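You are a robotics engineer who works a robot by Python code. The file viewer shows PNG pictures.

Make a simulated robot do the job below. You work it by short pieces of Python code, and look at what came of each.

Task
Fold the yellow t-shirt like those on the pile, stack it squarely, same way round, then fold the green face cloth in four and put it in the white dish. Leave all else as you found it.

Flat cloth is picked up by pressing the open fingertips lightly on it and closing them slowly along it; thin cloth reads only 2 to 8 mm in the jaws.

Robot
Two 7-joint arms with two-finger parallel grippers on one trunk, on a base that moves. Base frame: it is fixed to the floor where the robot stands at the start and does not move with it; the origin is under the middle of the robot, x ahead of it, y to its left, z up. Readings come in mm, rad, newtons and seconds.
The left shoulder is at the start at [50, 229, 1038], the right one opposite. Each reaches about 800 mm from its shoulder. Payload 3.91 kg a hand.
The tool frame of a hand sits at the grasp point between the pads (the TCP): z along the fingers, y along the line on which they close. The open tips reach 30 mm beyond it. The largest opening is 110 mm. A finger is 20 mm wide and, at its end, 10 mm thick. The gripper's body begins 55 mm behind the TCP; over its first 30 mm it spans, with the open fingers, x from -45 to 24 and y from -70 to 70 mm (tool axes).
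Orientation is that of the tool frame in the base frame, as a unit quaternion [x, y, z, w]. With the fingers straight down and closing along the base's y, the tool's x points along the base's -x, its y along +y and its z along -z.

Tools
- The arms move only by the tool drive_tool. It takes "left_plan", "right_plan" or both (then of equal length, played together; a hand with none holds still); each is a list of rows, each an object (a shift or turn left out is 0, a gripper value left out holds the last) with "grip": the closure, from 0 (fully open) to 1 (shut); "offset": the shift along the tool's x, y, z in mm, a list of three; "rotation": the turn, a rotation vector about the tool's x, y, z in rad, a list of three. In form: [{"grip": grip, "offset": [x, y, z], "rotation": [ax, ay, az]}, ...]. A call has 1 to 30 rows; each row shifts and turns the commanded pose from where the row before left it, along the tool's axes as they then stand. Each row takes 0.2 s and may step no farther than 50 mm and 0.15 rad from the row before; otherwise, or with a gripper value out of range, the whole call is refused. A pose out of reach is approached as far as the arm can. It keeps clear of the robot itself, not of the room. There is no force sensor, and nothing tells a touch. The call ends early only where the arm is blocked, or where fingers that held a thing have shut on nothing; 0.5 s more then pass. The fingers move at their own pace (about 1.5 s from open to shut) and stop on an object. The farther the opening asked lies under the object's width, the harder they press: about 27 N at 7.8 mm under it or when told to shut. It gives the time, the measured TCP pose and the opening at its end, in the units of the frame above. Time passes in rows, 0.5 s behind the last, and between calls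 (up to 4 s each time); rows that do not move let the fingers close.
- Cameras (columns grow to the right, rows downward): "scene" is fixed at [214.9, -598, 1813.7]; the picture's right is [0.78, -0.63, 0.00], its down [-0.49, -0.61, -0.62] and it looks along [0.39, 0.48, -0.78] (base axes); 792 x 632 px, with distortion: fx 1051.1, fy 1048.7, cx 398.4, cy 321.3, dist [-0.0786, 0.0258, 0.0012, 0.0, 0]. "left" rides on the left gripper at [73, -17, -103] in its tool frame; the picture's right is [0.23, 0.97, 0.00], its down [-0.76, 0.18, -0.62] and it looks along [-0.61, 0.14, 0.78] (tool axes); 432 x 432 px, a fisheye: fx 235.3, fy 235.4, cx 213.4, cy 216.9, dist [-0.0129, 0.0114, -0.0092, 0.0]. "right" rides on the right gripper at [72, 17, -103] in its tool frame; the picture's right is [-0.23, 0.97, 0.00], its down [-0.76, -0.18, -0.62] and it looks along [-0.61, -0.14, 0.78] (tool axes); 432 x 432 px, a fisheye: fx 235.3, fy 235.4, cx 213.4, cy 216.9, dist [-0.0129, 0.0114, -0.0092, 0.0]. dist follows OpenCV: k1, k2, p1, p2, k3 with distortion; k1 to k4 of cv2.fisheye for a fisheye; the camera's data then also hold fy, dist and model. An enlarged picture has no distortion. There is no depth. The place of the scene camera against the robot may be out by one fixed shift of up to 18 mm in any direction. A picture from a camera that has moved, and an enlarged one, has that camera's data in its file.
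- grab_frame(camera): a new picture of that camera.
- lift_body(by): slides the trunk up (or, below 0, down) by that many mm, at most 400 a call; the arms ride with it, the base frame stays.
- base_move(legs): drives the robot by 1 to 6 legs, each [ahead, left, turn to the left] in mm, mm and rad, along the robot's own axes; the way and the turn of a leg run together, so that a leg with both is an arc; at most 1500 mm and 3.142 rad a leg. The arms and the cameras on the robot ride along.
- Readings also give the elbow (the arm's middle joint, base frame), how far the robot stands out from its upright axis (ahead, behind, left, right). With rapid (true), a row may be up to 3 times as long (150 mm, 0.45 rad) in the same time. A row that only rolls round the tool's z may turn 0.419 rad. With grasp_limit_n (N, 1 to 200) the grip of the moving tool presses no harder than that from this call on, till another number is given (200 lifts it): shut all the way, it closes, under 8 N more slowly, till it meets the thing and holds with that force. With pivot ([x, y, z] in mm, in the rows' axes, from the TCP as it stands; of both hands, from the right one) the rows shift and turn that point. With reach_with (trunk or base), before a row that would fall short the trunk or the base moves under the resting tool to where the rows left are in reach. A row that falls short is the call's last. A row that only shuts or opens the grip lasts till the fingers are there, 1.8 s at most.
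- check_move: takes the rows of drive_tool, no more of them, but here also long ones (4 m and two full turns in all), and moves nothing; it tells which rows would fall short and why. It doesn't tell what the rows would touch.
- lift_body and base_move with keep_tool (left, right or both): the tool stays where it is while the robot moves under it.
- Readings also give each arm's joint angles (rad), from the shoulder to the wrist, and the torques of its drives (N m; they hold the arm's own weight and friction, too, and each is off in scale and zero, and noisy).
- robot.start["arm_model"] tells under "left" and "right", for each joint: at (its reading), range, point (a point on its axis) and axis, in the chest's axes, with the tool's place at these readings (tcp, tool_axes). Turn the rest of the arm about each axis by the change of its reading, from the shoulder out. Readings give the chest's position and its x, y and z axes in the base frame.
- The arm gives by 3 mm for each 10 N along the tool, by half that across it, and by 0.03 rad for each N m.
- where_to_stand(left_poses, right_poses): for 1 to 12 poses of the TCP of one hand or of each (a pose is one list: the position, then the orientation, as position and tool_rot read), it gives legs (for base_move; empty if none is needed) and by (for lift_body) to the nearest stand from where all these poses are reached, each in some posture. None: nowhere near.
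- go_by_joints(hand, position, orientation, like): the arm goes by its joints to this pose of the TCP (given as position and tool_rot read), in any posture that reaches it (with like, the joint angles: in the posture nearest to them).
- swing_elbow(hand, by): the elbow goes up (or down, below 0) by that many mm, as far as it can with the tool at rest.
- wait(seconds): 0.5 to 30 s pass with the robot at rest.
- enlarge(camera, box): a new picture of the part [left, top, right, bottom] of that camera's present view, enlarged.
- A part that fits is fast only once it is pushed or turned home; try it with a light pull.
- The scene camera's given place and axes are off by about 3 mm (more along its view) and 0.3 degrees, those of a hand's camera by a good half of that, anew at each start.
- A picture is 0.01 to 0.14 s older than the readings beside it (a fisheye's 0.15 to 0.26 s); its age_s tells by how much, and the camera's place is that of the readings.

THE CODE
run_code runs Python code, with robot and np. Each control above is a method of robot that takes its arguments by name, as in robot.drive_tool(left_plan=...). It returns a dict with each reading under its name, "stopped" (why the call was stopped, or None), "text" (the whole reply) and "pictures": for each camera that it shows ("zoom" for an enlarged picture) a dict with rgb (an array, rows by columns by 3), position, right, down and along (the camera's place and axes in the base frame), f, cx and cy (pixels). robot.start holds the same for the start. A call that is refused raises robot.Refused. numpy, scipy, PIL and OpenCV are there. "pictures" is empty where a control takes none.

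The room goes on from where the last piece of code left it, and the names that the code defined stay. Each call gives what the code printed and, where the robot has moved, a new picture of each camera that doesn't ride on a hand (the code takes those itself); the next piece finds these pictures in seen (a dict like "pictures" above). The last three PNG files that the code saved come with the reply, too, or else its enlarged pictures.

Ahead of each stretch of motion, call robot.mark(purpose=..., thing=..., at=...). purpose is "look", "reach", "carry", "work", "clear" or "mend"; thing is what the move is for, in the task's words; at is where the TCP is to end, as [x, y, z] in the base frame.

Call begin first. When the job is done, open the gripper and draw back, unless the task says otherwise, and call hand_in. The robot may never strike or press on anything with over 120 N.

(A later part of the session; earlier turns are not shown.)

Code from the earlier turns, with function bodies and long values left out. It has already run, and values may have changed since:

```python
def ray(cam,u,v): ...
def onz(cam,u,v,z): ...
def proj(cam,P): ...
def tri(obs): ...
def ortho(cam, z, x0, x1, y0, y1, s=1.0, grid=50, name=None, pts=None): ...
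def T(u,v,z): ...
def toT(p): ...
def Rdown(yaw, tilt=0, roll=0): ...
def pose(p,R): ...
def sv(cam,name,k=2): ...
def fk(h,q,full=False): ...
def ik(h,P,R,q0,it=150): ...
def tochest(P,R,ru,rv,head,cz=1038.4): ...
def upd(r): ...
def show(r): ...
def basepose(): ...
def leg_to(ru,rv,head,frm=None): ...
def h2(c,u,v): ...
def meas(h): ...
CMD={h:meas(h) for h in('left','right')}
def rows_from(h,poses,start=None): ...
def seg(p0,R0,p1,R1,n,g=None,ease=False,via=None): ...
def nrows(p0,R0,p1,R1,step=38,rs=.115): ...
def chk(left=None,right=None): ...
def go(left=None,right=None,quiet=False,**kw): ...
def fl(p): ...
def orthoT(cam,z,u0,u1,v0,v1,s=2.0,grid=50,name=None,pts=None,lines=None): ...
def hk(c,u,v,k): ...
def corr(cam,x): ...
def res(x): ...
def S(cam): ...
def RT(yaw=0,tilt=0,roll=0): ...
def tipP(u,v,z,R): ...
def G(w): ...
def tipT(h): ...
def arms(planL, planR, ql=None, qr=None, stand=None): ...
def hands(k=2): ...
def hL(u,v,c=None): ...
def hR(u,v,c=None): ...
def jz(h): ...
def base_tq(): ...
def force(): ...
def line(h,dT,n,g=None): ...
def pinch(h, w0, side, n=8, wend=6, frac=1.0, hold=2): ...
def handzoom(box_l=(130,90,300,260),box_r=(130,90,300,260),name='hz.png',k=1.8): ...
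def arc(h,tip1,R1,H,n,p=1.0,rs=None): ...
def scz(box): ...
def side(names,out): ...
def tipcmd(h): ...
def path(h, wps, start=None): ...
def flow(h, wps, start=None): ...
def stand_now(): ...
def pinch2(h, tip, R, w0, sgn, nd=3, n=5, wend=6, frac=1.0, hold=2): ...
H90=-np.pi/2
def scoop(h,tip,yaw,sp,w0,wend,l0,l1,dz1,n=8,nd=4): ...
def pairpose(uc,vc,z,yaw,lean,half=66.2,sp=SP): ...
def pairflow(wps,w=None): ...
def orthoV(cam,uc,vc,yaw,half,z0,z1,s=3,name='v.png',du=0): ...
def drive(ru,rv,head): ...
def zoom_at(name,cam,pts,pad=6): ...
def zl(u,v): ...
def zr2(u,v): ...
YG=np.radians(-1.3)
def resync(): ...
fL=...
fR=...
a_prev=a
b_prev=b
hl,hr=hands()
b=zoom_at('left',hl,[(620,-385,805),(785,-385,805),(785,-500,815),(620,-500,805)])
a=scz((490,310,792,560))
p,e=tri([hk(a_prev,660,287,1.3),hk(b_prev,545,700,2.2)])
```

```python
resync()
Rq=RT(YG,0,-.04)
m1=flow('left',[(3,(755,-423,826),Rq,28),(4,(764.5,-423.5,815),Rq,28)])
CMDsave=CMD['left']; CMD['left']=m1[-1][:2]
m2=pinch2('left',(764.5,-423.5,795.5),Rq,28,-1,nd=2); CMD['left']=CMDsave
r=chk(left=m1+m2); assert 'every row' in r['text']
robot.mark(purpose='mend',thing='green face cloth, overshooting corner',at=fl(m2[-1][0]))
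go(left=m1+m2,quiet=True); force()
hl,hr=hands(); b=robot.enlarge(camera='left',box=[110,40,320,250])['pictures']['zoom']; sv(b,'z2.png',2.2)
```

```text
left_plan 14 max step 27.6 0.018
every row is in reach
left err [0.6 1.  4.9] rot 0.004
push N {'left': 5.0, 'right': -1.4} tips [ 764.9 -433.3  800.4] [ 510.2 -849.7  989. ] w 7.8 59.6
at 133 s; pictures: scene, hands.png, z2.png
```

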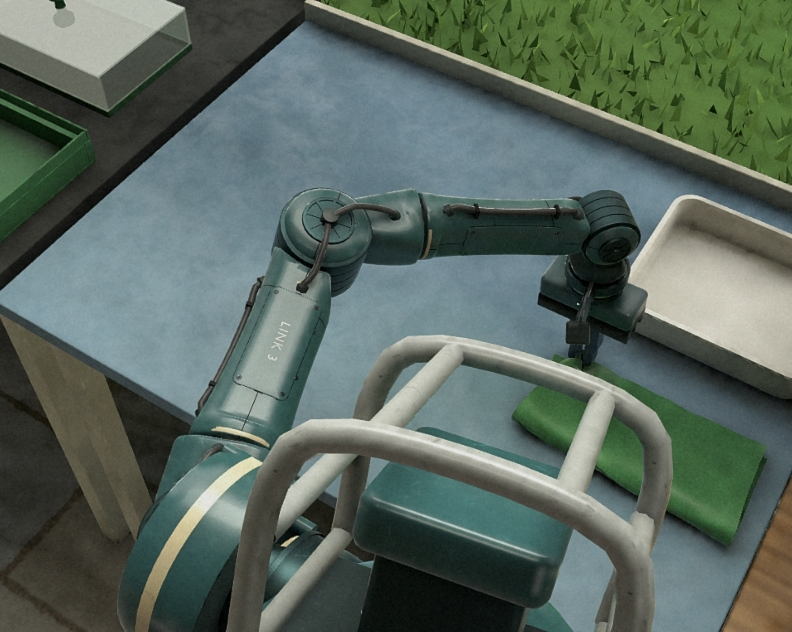

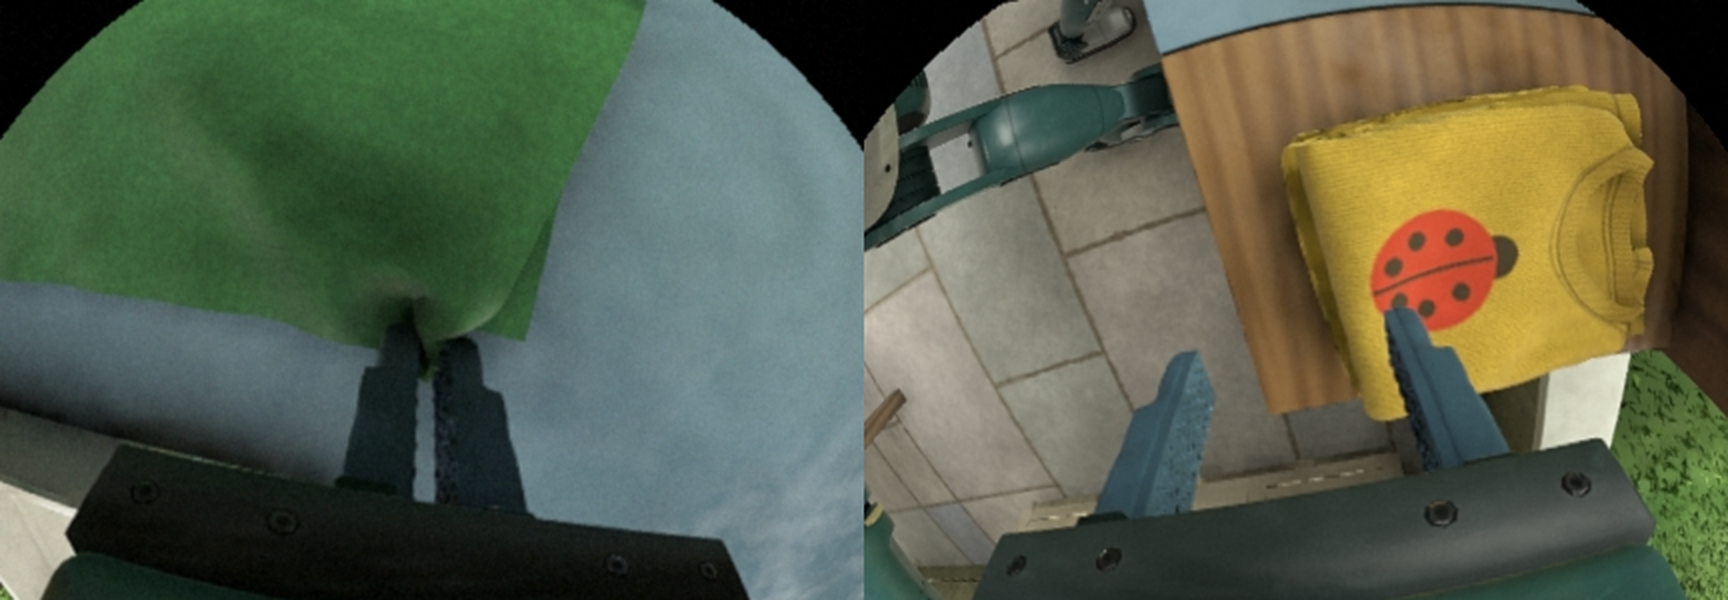

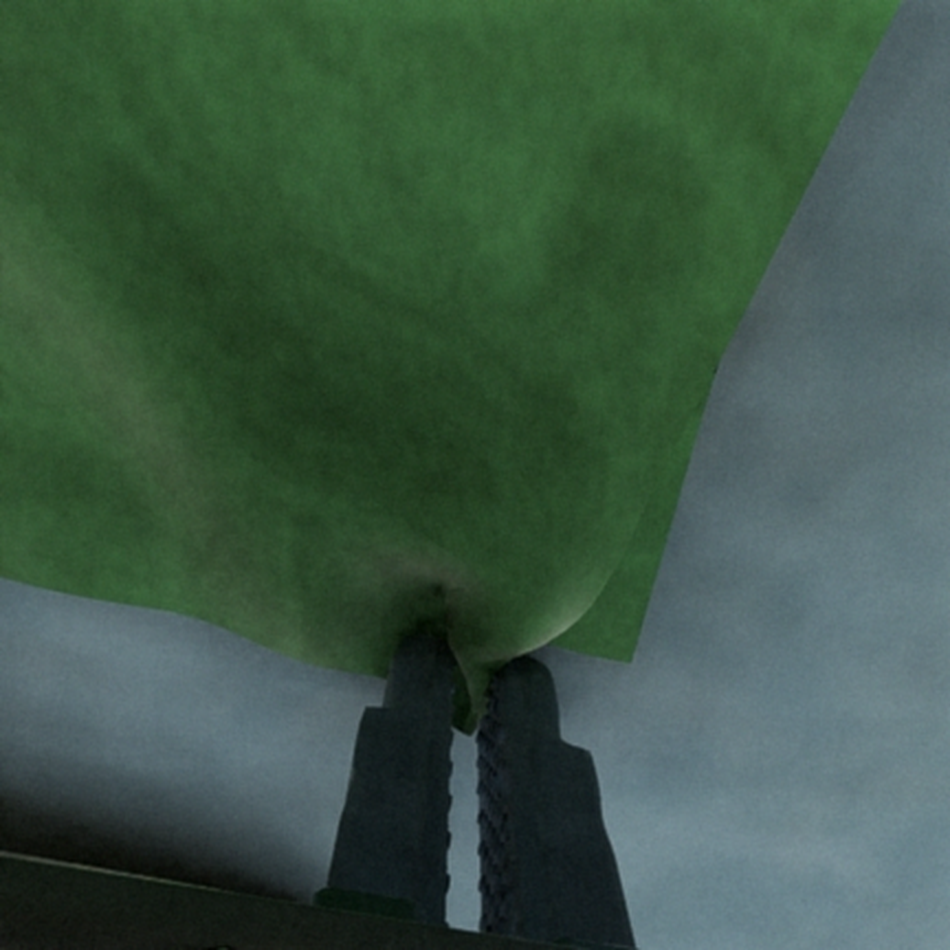

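```python
m=flow('left',[(2,(758,-432,835),Rq,None),(6,(695,-428,880),Rq,None),(9,(720,-426,845),Rq,None),(12,(741,-425,809),Rq,None)])
r=chk(left=m); assert 'every row' in r['text']
robot.mark(purpose='mend',thing='green face cloth, overshooting corner',at=fl(m[-1][0]))
go(left=m,quiet=True); force()
hl,hr=hands(); a=scz((490,310,792,560)); sv(a,'z1.png',1.3)
orthoT(hl,805,600,790,-560,-370,s=4,grid=10,name='o2.png');
```

```text
left_plan 12 max step 25.9 0.0
every row is in reach
left err [-0.2  0.9  0.1] rot 0.006
push N {'left': -3.0, 'right': -0.3} tips [ 740.6 -424.1  809.1] [ 510.7 -849.6  989.2] w 6.3 59.6
at 135 s; pictures: scene, hands.png, z1.png, o2.png
```

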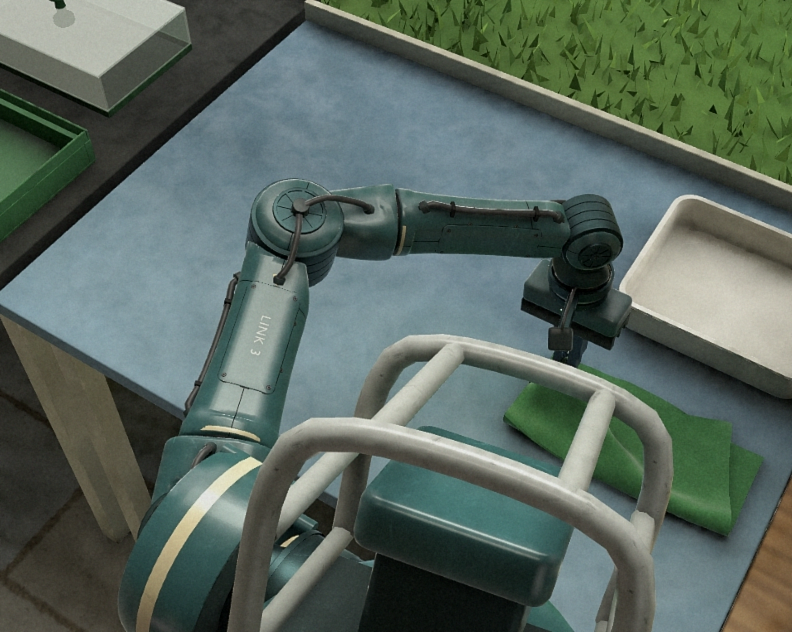

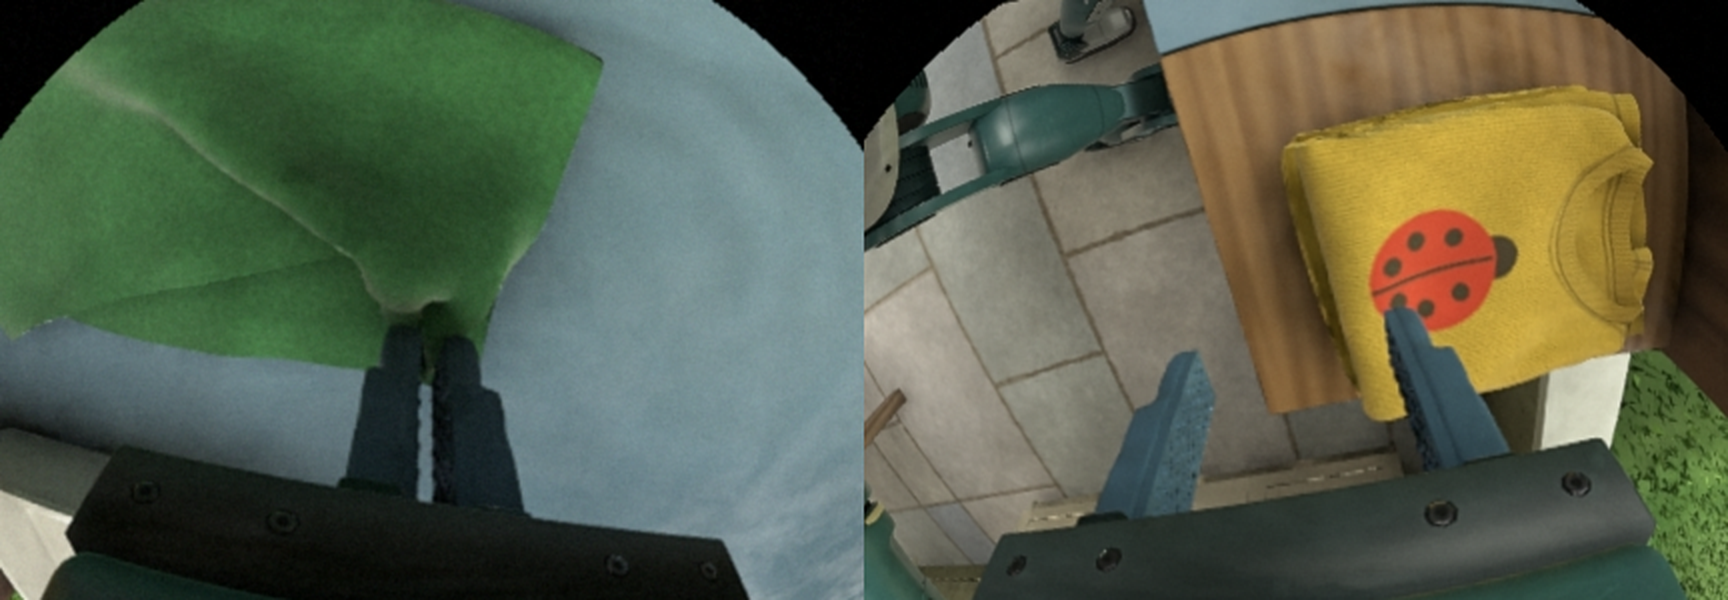

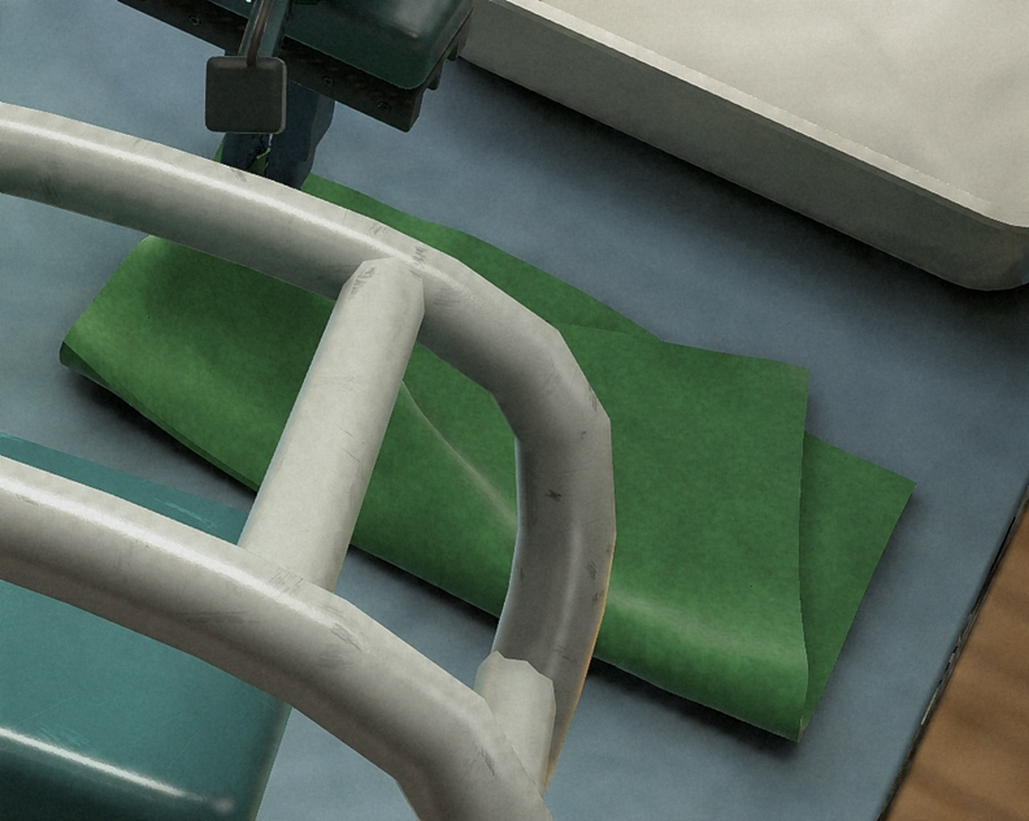

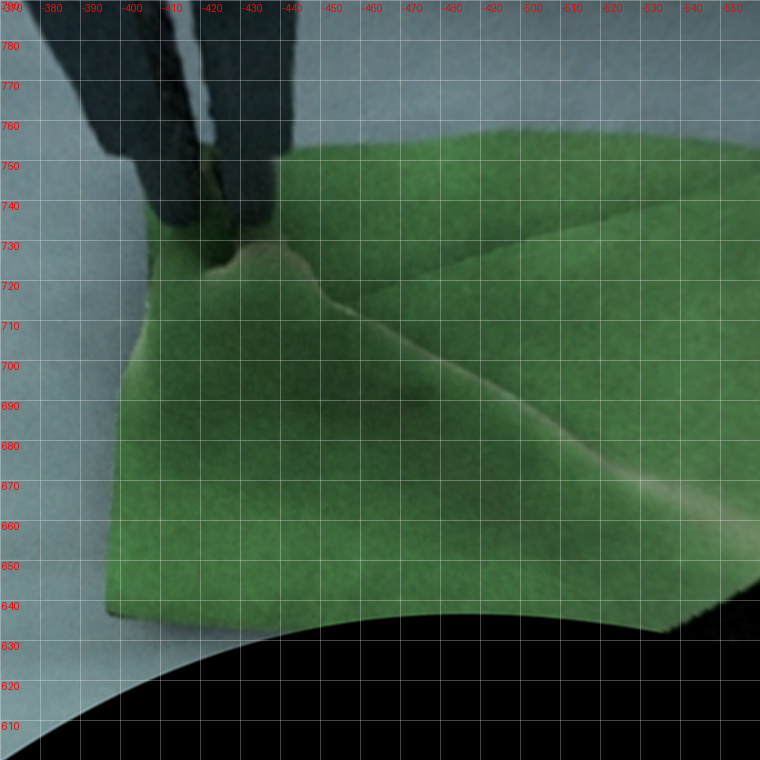

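```python
for nm,u_,v_,z_ in (('top R corner',808,370,805),('top far edge',665,342,806),('top far edge2',750,356,805),('top R edge',803,440,806),('top R edge2',805,620,812),('base R corner',916,484,802),('base far',830,443,802),('fold R',797,740,804),('fold L',62,362,804)):
    print(nm,toT(onz(*hk(a,u_,v_,1.3),z_)))
YR=np.radians(14)
RrG=RT(H90+YR,-.13,-.10)
fR=flow('right',[(7,(690,-690,935),RT(H90+.15,-.1,-.05),28),(12,(757,-612,826),RrG,28)])
pL0=tipcmd('left'); RlG=RT(YG,0,-.25)
fL=flow('left',[(12,(pL0[0],pL0[1],811),RlG,None)])
r=chk(left=fL,right=fR); o,ql,qr=arms(fL,fR); print(o[-1],ql.round(2),qr.round(2))
```

```text
top R corner [ 765.6 -625.9  805. ]
top far edge [ 749.3 -579.   806. ]
top far edge2 [ 760.3 -606.5  805. ]
top R edge [ 736.8 -634.7  806. ]
top R edge2 [ 667.1 -660.5  812. ]
base R corner [ 743.4 -673.9  802. ]
base far [ 743.4 -643.   802. ]
fold R [ 629.3 -674.2  804. ]
fold L [ 630.9 -402.6  804. ]
left_plan 12 max step 0.5 0.018
right_plan 12 max step 41.4 0.027
every row is in reach
(218, 0, 0) [ 1.69  0.56 -1.81  1.41  1.88 -1.24  0.76] [ 1.62  0.25 -1.65  1.04 -1.34  1.56 -1.04]
at 135 s; pictures: scene
```

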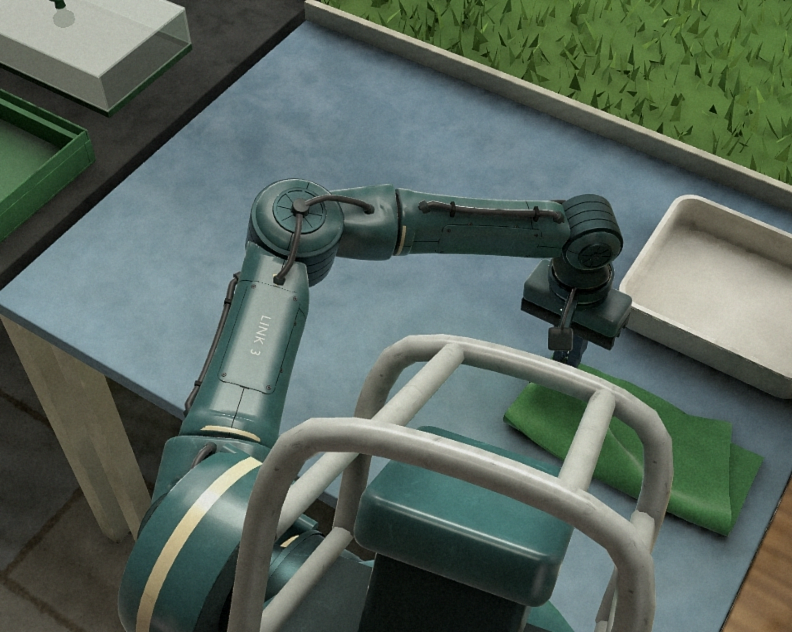

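```python
YR=np.radians(19)
RrG=RT(H90+YR,-.10,-.12)
fR=flow('right',[(7,(690,-690,935),RT(H90+.2,-.08,-.05),22),(12,(753,-613.5,822),RrG,22)])
r=chk(left=fL,right=fR); assert 'every row' in r['text']
robot.mark(purpose='mend',thing='green face cloth, skewed top layer',at=fl(fR[-1][0]))
go(left=fL,right=fR); base_tq()
hl,hr=hands()
orthoT(hr,805,690,800,-690,-540,s=6,grid=10,name='o2.png');
```

```text
left_plan 12 max step 0.5 0.018
right_plan 12 max step 41.9 0.032
every row is in reach
left err [-0.4  0.6  0.7] rot 0.005
right err [ 0.  -0.5  0.1] rot 0.002
stopped None t 138.2
left T [ 740.8 -417.   840.8] w 6.3 q [1.7, 0.564, -1.82, 1.412, 1.887, -1.236, 0.763] elb [ 526.7 -165.6 1070. ]
right T [ 757.4 -615.6  851.7] w 21.5 q [1.613, 0.229, -1.658, 1.023, -1.354, 1.592, -1.124] elb [ 559.5 -823.9 1051.1]
base [365.8, -451.6, 0.324] chestT [ 204.1 -543.3 1040. ] out [630.0, 300.0, 450.0, 350.0]
at 138 s; pictures: scene, hands.png, o2.png
```

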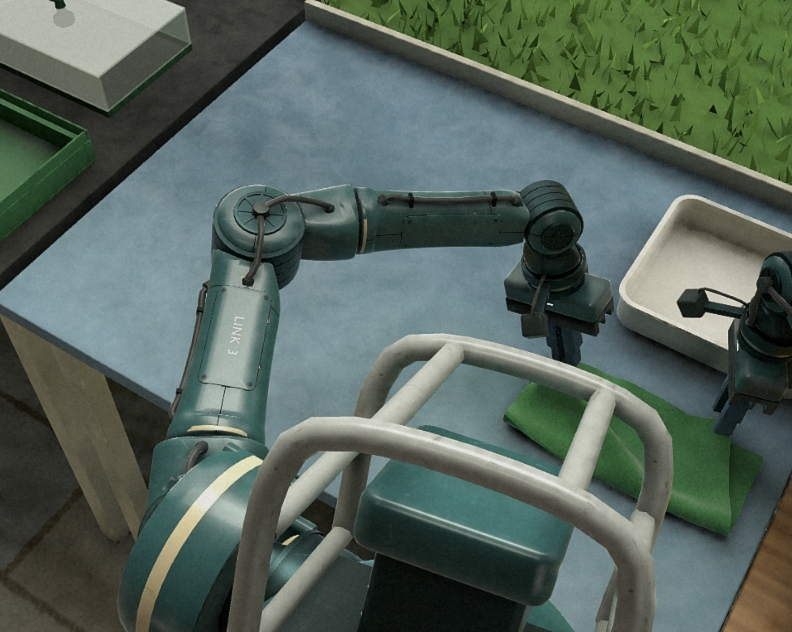

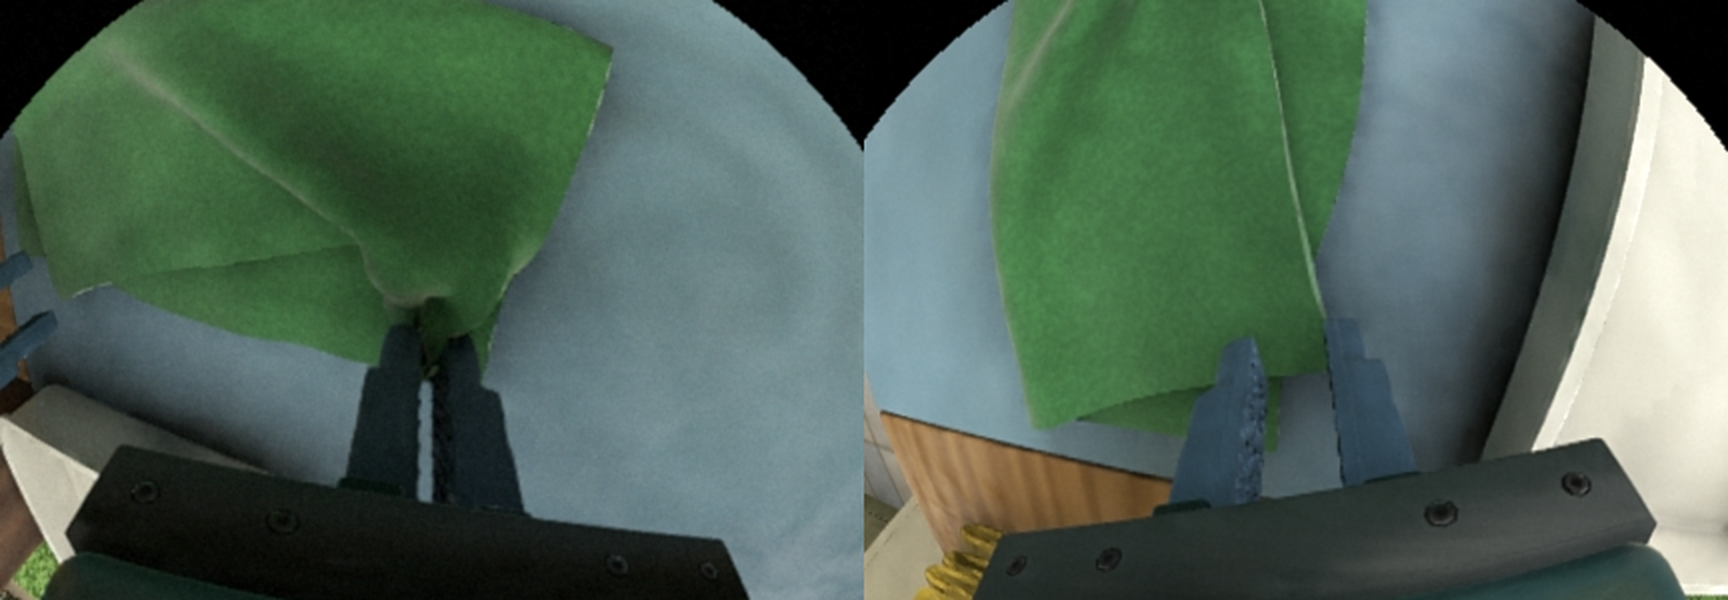

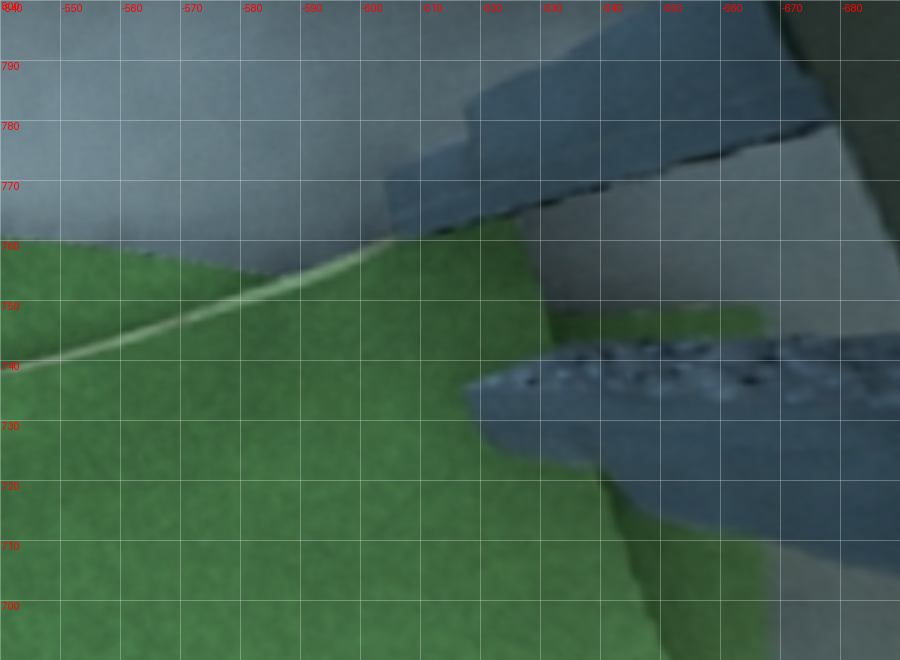

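```python
RrG=RT(H90+YR,-.08,-.06)
cR=pinch2('right',(756,-613.5,801.5),RrG,21.5,-1,n=4,wend=6)
r=chk(right=cR); assert 'every row' in r['text']
go(right=cR,quiet=True); force()
hl,hr=hands(); b=robot.enlarge(camera='right',box=[130,80,300,250])['pictures']['zoom']; sv(b,'z2.png',2.2)
```

```text
right_plan 10 max step 6.8 0.021
every row is in reach
right err [0.9 0.1 2.6] rot 0.007
push N {'left': -0.9, 'right': 4.8} tips [ 740.6 -424.1  811.6] [ 749.8 -615.9  804.1] w 6.3 5.9
at 145 s; pictures: scene, hands.png, z2.png
```

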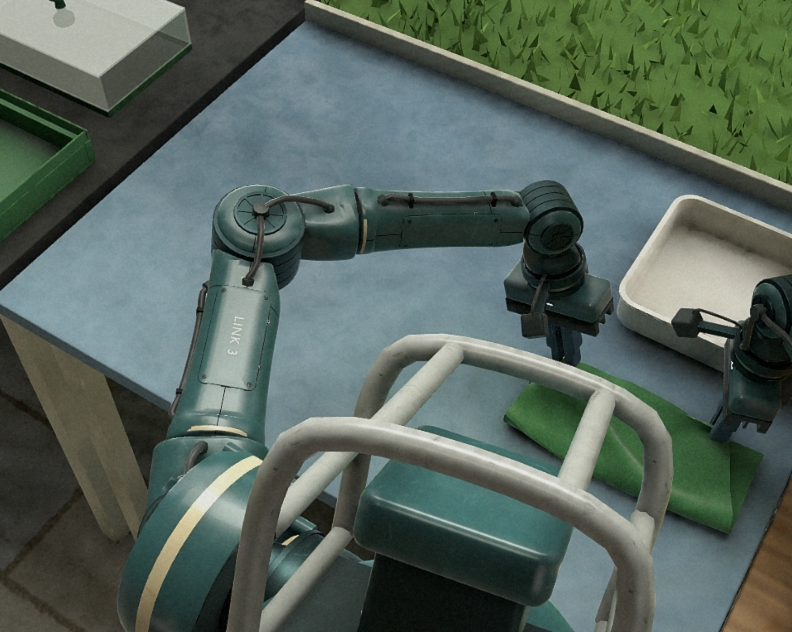

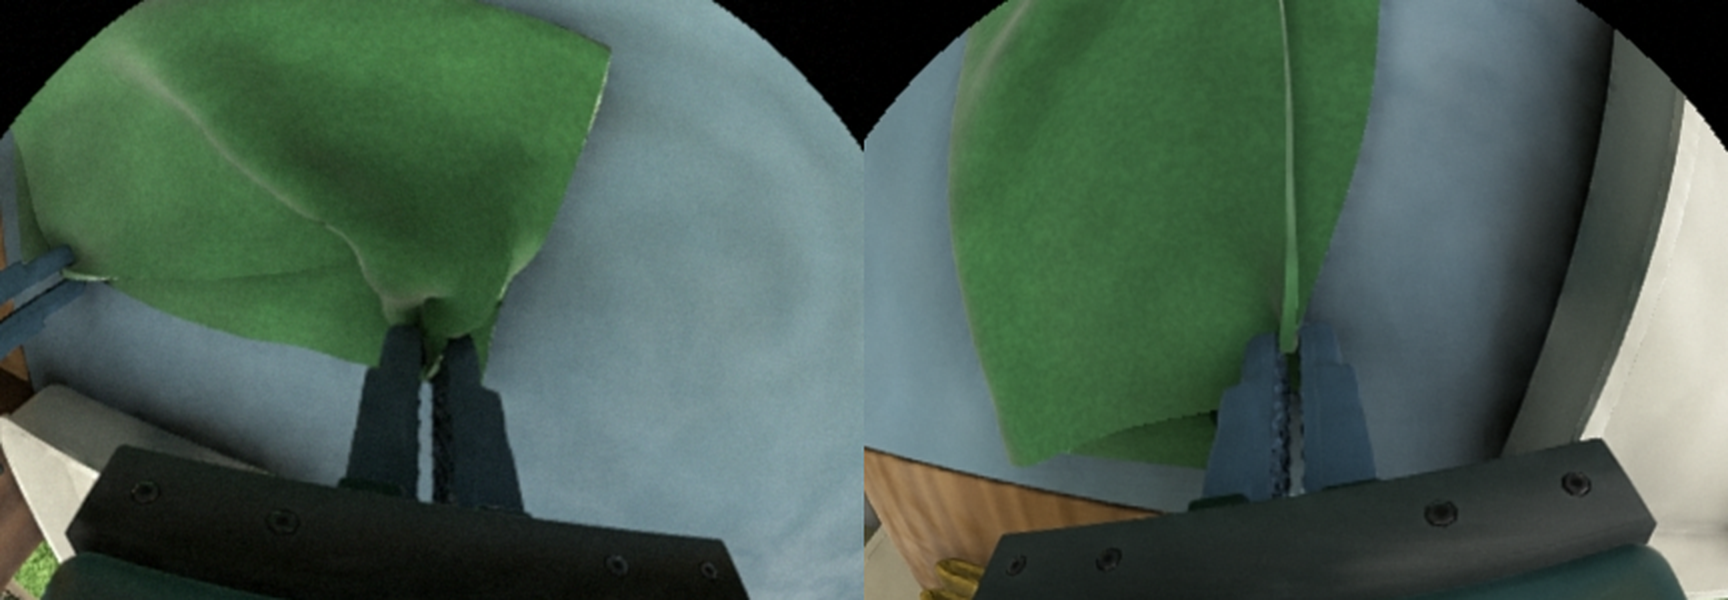

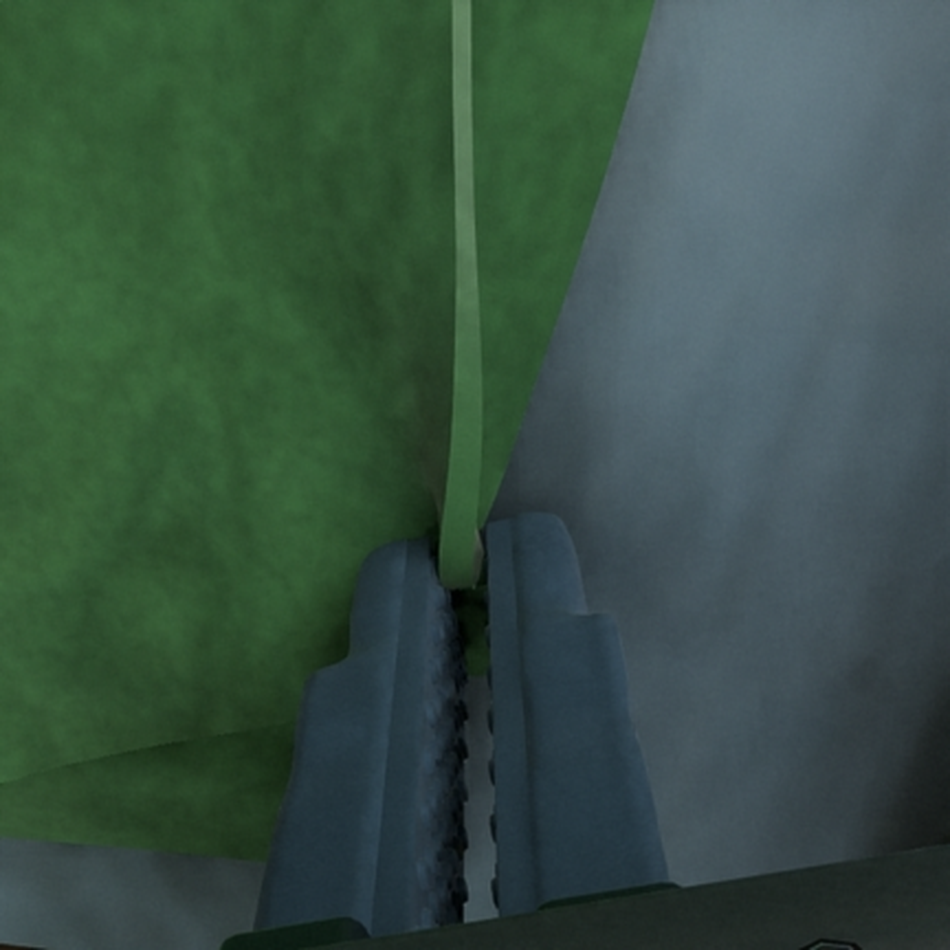

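```python
RlU=RT(YG,0,-.1); RrU=RT(H90+YG,0,-.05); RrE=RT(H90+YG,0,-.15)
mL=flow('left',[(3,(722,-424,855),RT(YG,0,-.2),None),(8,(645,-420,916),RlU,None),(11,(685,-421,893),RlU,None),(14,(728,-423,848),RlU,None),(17,(744,-424,811),RlU,None)])
mR=flow('right',[(3,(725,-635,853),RT(H90+.2,-.05,-.06),None),(8,(640,-657,912),RrU,None),(11,(678,-657,890),RrU,None),(14,(719,-657,846),RrE,None),(17,(733,-657,811),RrE,None)])
r=chk(left=mL,right=mR); assert 'every row' in r['text']
robot.mark(purpose='mend',thing='green face cloth, lay the top layer again',at=fl(mR[-1][0]))
go(left=mL[:3],right=mR[:3],quiet=True); force()
hl,hr=hands(); a=scz((490,310,792,560)); sv(a,'z1.png',1.3)
```

```text
left_plan 17 max step 25.7 0.02
right_plan 17 max step 27.7 0.046
every row is in reach
left err [-0.1  0.5  0.5] rot 0.006
right err [ 0.  -0.7  0.2] rot 0.005
push N {'left': -0.5, 'right': 1.4} tips [ 721.8 -423.4  855.5] [ 725.2 -635.7  853.2] w 6.3 2.6
at 147 s; pictures: scene, hands.png, z1.png
```

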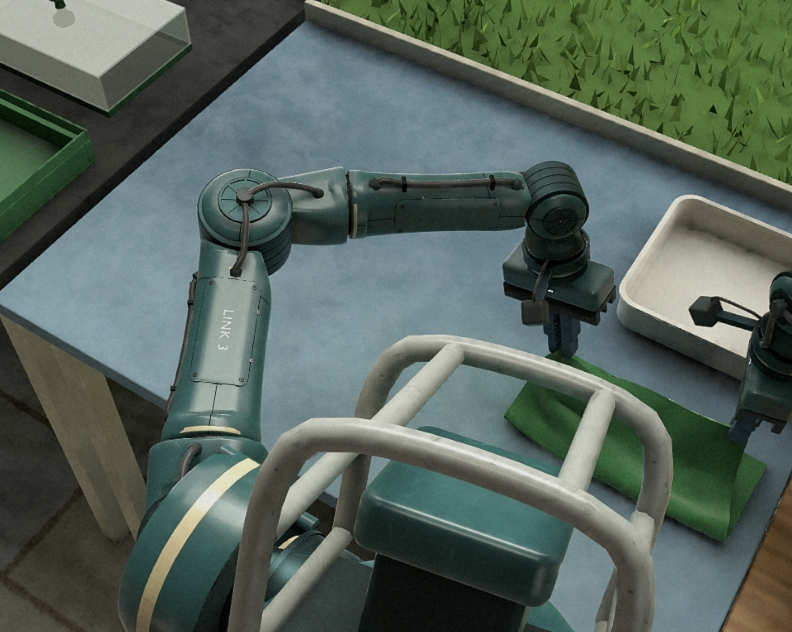

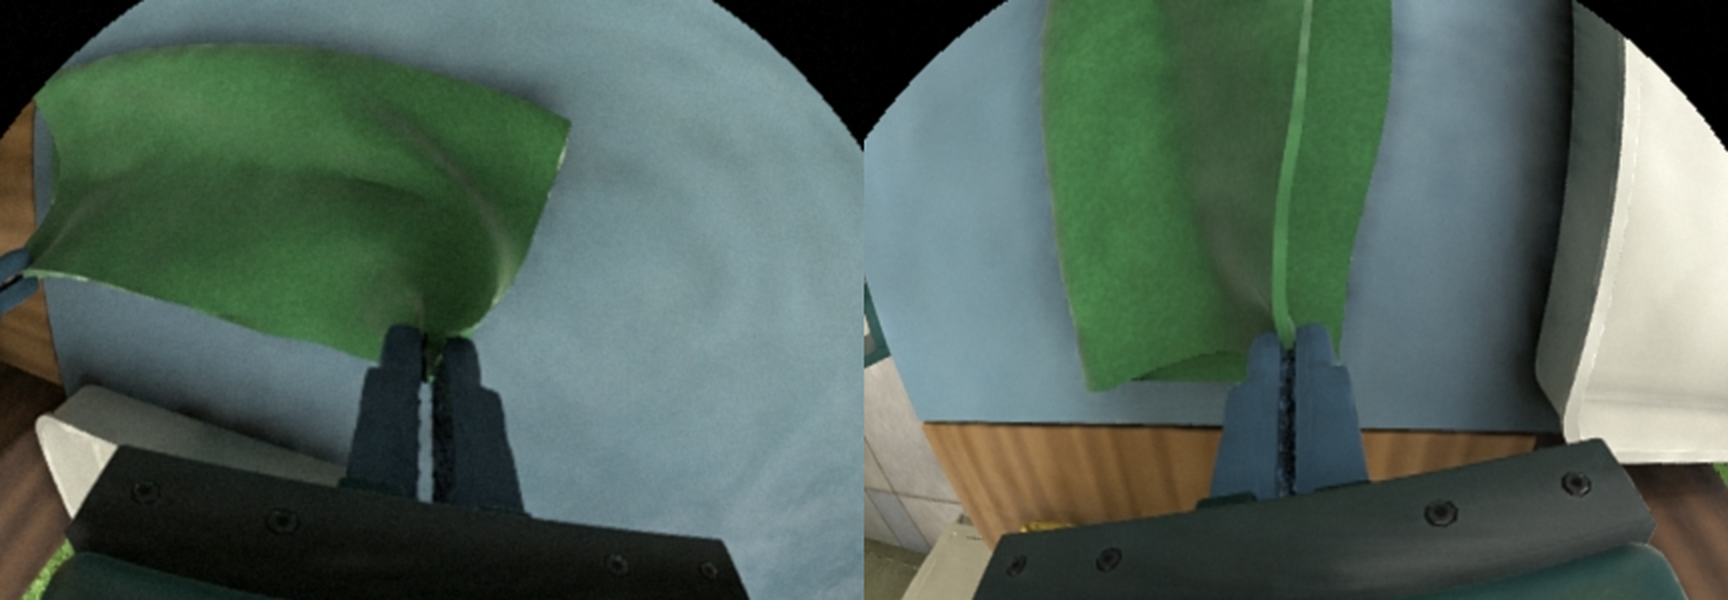

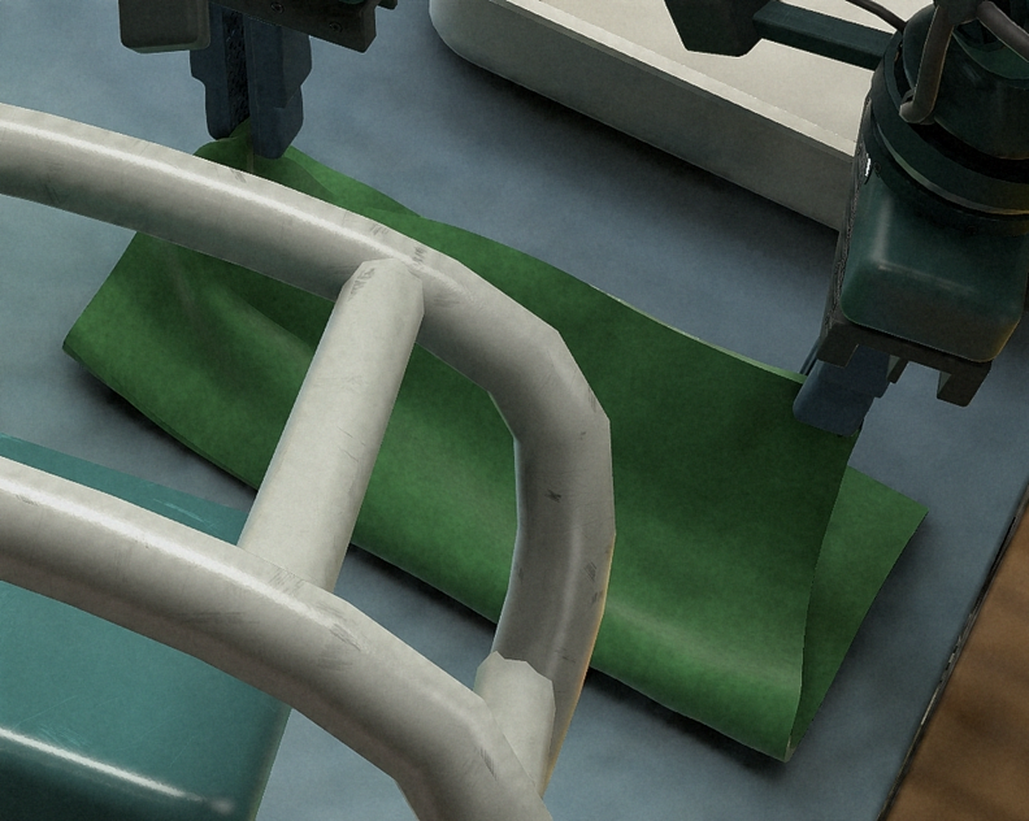

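```python
print(tipT('left'), tipT('right'), tipcmd('left'), tipcmd('right'))
hl,hr=hands()
z=scz((490,310,792,560))
for nm,pl in (('L',mL),('R',mR)):
    print(nm)
    for (p,R,g) in pl:
        tip=p+30*R[:,2] if hasattr(R,'shape') else None
        print(np.round(toT(tip),1) if tip is not None else (p,R), g)
```

```text
[ 721.8 -423.4  855.5] [ 725.2 -635.7  853.2] [ 722. -424.  855.] [ 725. -635.  853.]
L
[ 736.7 -424.8  826.4] None
[ 730.1 -424.4  841.1] None
[ 722. -424.  855.] None
[ 708.4 -423.3  869.9] None
[ 688.7 -422.3  886.1] None
[ 667.9 -421.2  901. ] None
[ 651.6 -420.3  911.8] None
[ 645. -420.  916.] None
[ 652.3 -420.2  912.3] None
[ 668.5 -420.5  903.5] None
[ 685. -421.  893.] None
[ 700.6 -421.6  879.8] None
[ 716.5 -422.4  863.4] None
[ 728. -423.  848.] None
[ 735.4 -423.4  834.8] None
[ 741.2 -423.8  822.5] None
[ 744. -424.  811.] None
R
[ 742.9 -622.9  820.2] None
[ 734.8 -629.3  837.6] None
[ 725. -635.  853.] None
[ 709.5 -640.7  868.2] None
[ 687.5 -646.5  884. ] None
[ 664.9 -651.8  898.1] None
[ 647.2 -655.6  908.1] None
[ 640. -657.  912.] None
[ 646.9 -657.   908.5] None
[ 662.3 -657.   900. ] None
[ 678. -657.  890.] None
[ 692.9 -657.   877.1] None
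[ 708.2 -657.   861. ] None
[ 719. -657.  846.] None
[ 725.7 -657.   833.4] None
[ 730.8 -657.   821.7] None
[ 733. -657.  811.] None
at 147 s; pictures: hands.png
```

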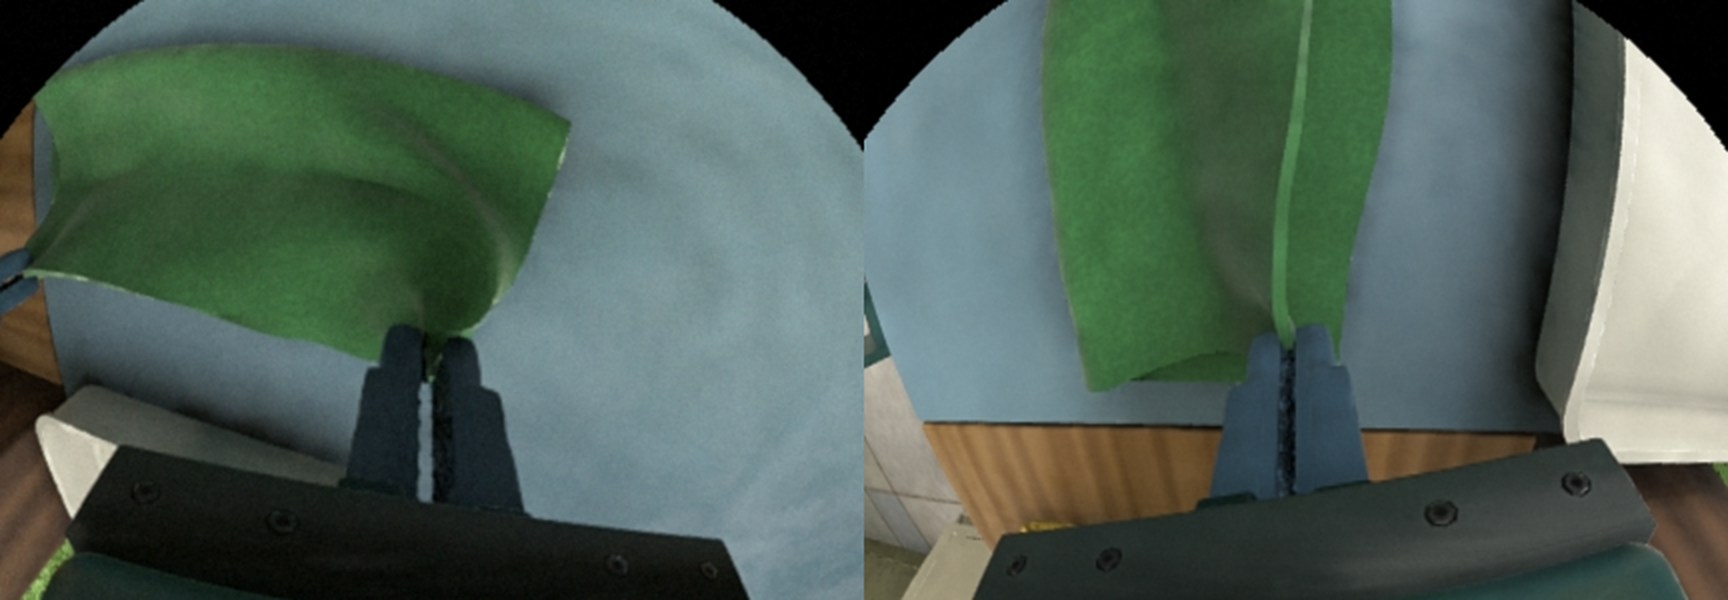

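```python
robot.mark(purpose='mend',thing='green face cloth',at=fl(mL[-1][0]))
r=go(left=mL[3:8],right=mR[3:8])
hl,hr=hands()
z=scz((490,310,792,560))
orthoT(hl,800,560,820,-740,-360,s=2.2,grid=20,name='a.png'); orthoT(hr,800,560,820,-740,-360,s=2.2,grid=20,name='b.png')
side(['a.png','b.png'],'ab.png')
sv(z,'sc.png',1.5)
```

```text
left err [-0.1 -0.3  0.5] rot 0.004
right err [0.2 0.3 0.5] rot 0.005
stopped None t 148.1
left T [ 645.  -417.3  946.4] w 6.7 q [1.986, 0.663, -1.789, 1.798, 1.944, -1.454, 1.068] elb [ 492.5 -139.1 1138. ]
right T [ 641.7 -656.7  942.5] w 2.6 q [1.854, 0.574, -1.635, 1.738, -1.274, 1.634, -0.389] elb [ 513.5 -924.5 1113. ]
base [365.8, -451.5, 0.324] chestT [ 204.6 -543.  1038.3] out [500.0, 300.0, 470.0, 440.0]
at 148 s; pictures: scene, hands.png, ab.png, sc.png
```

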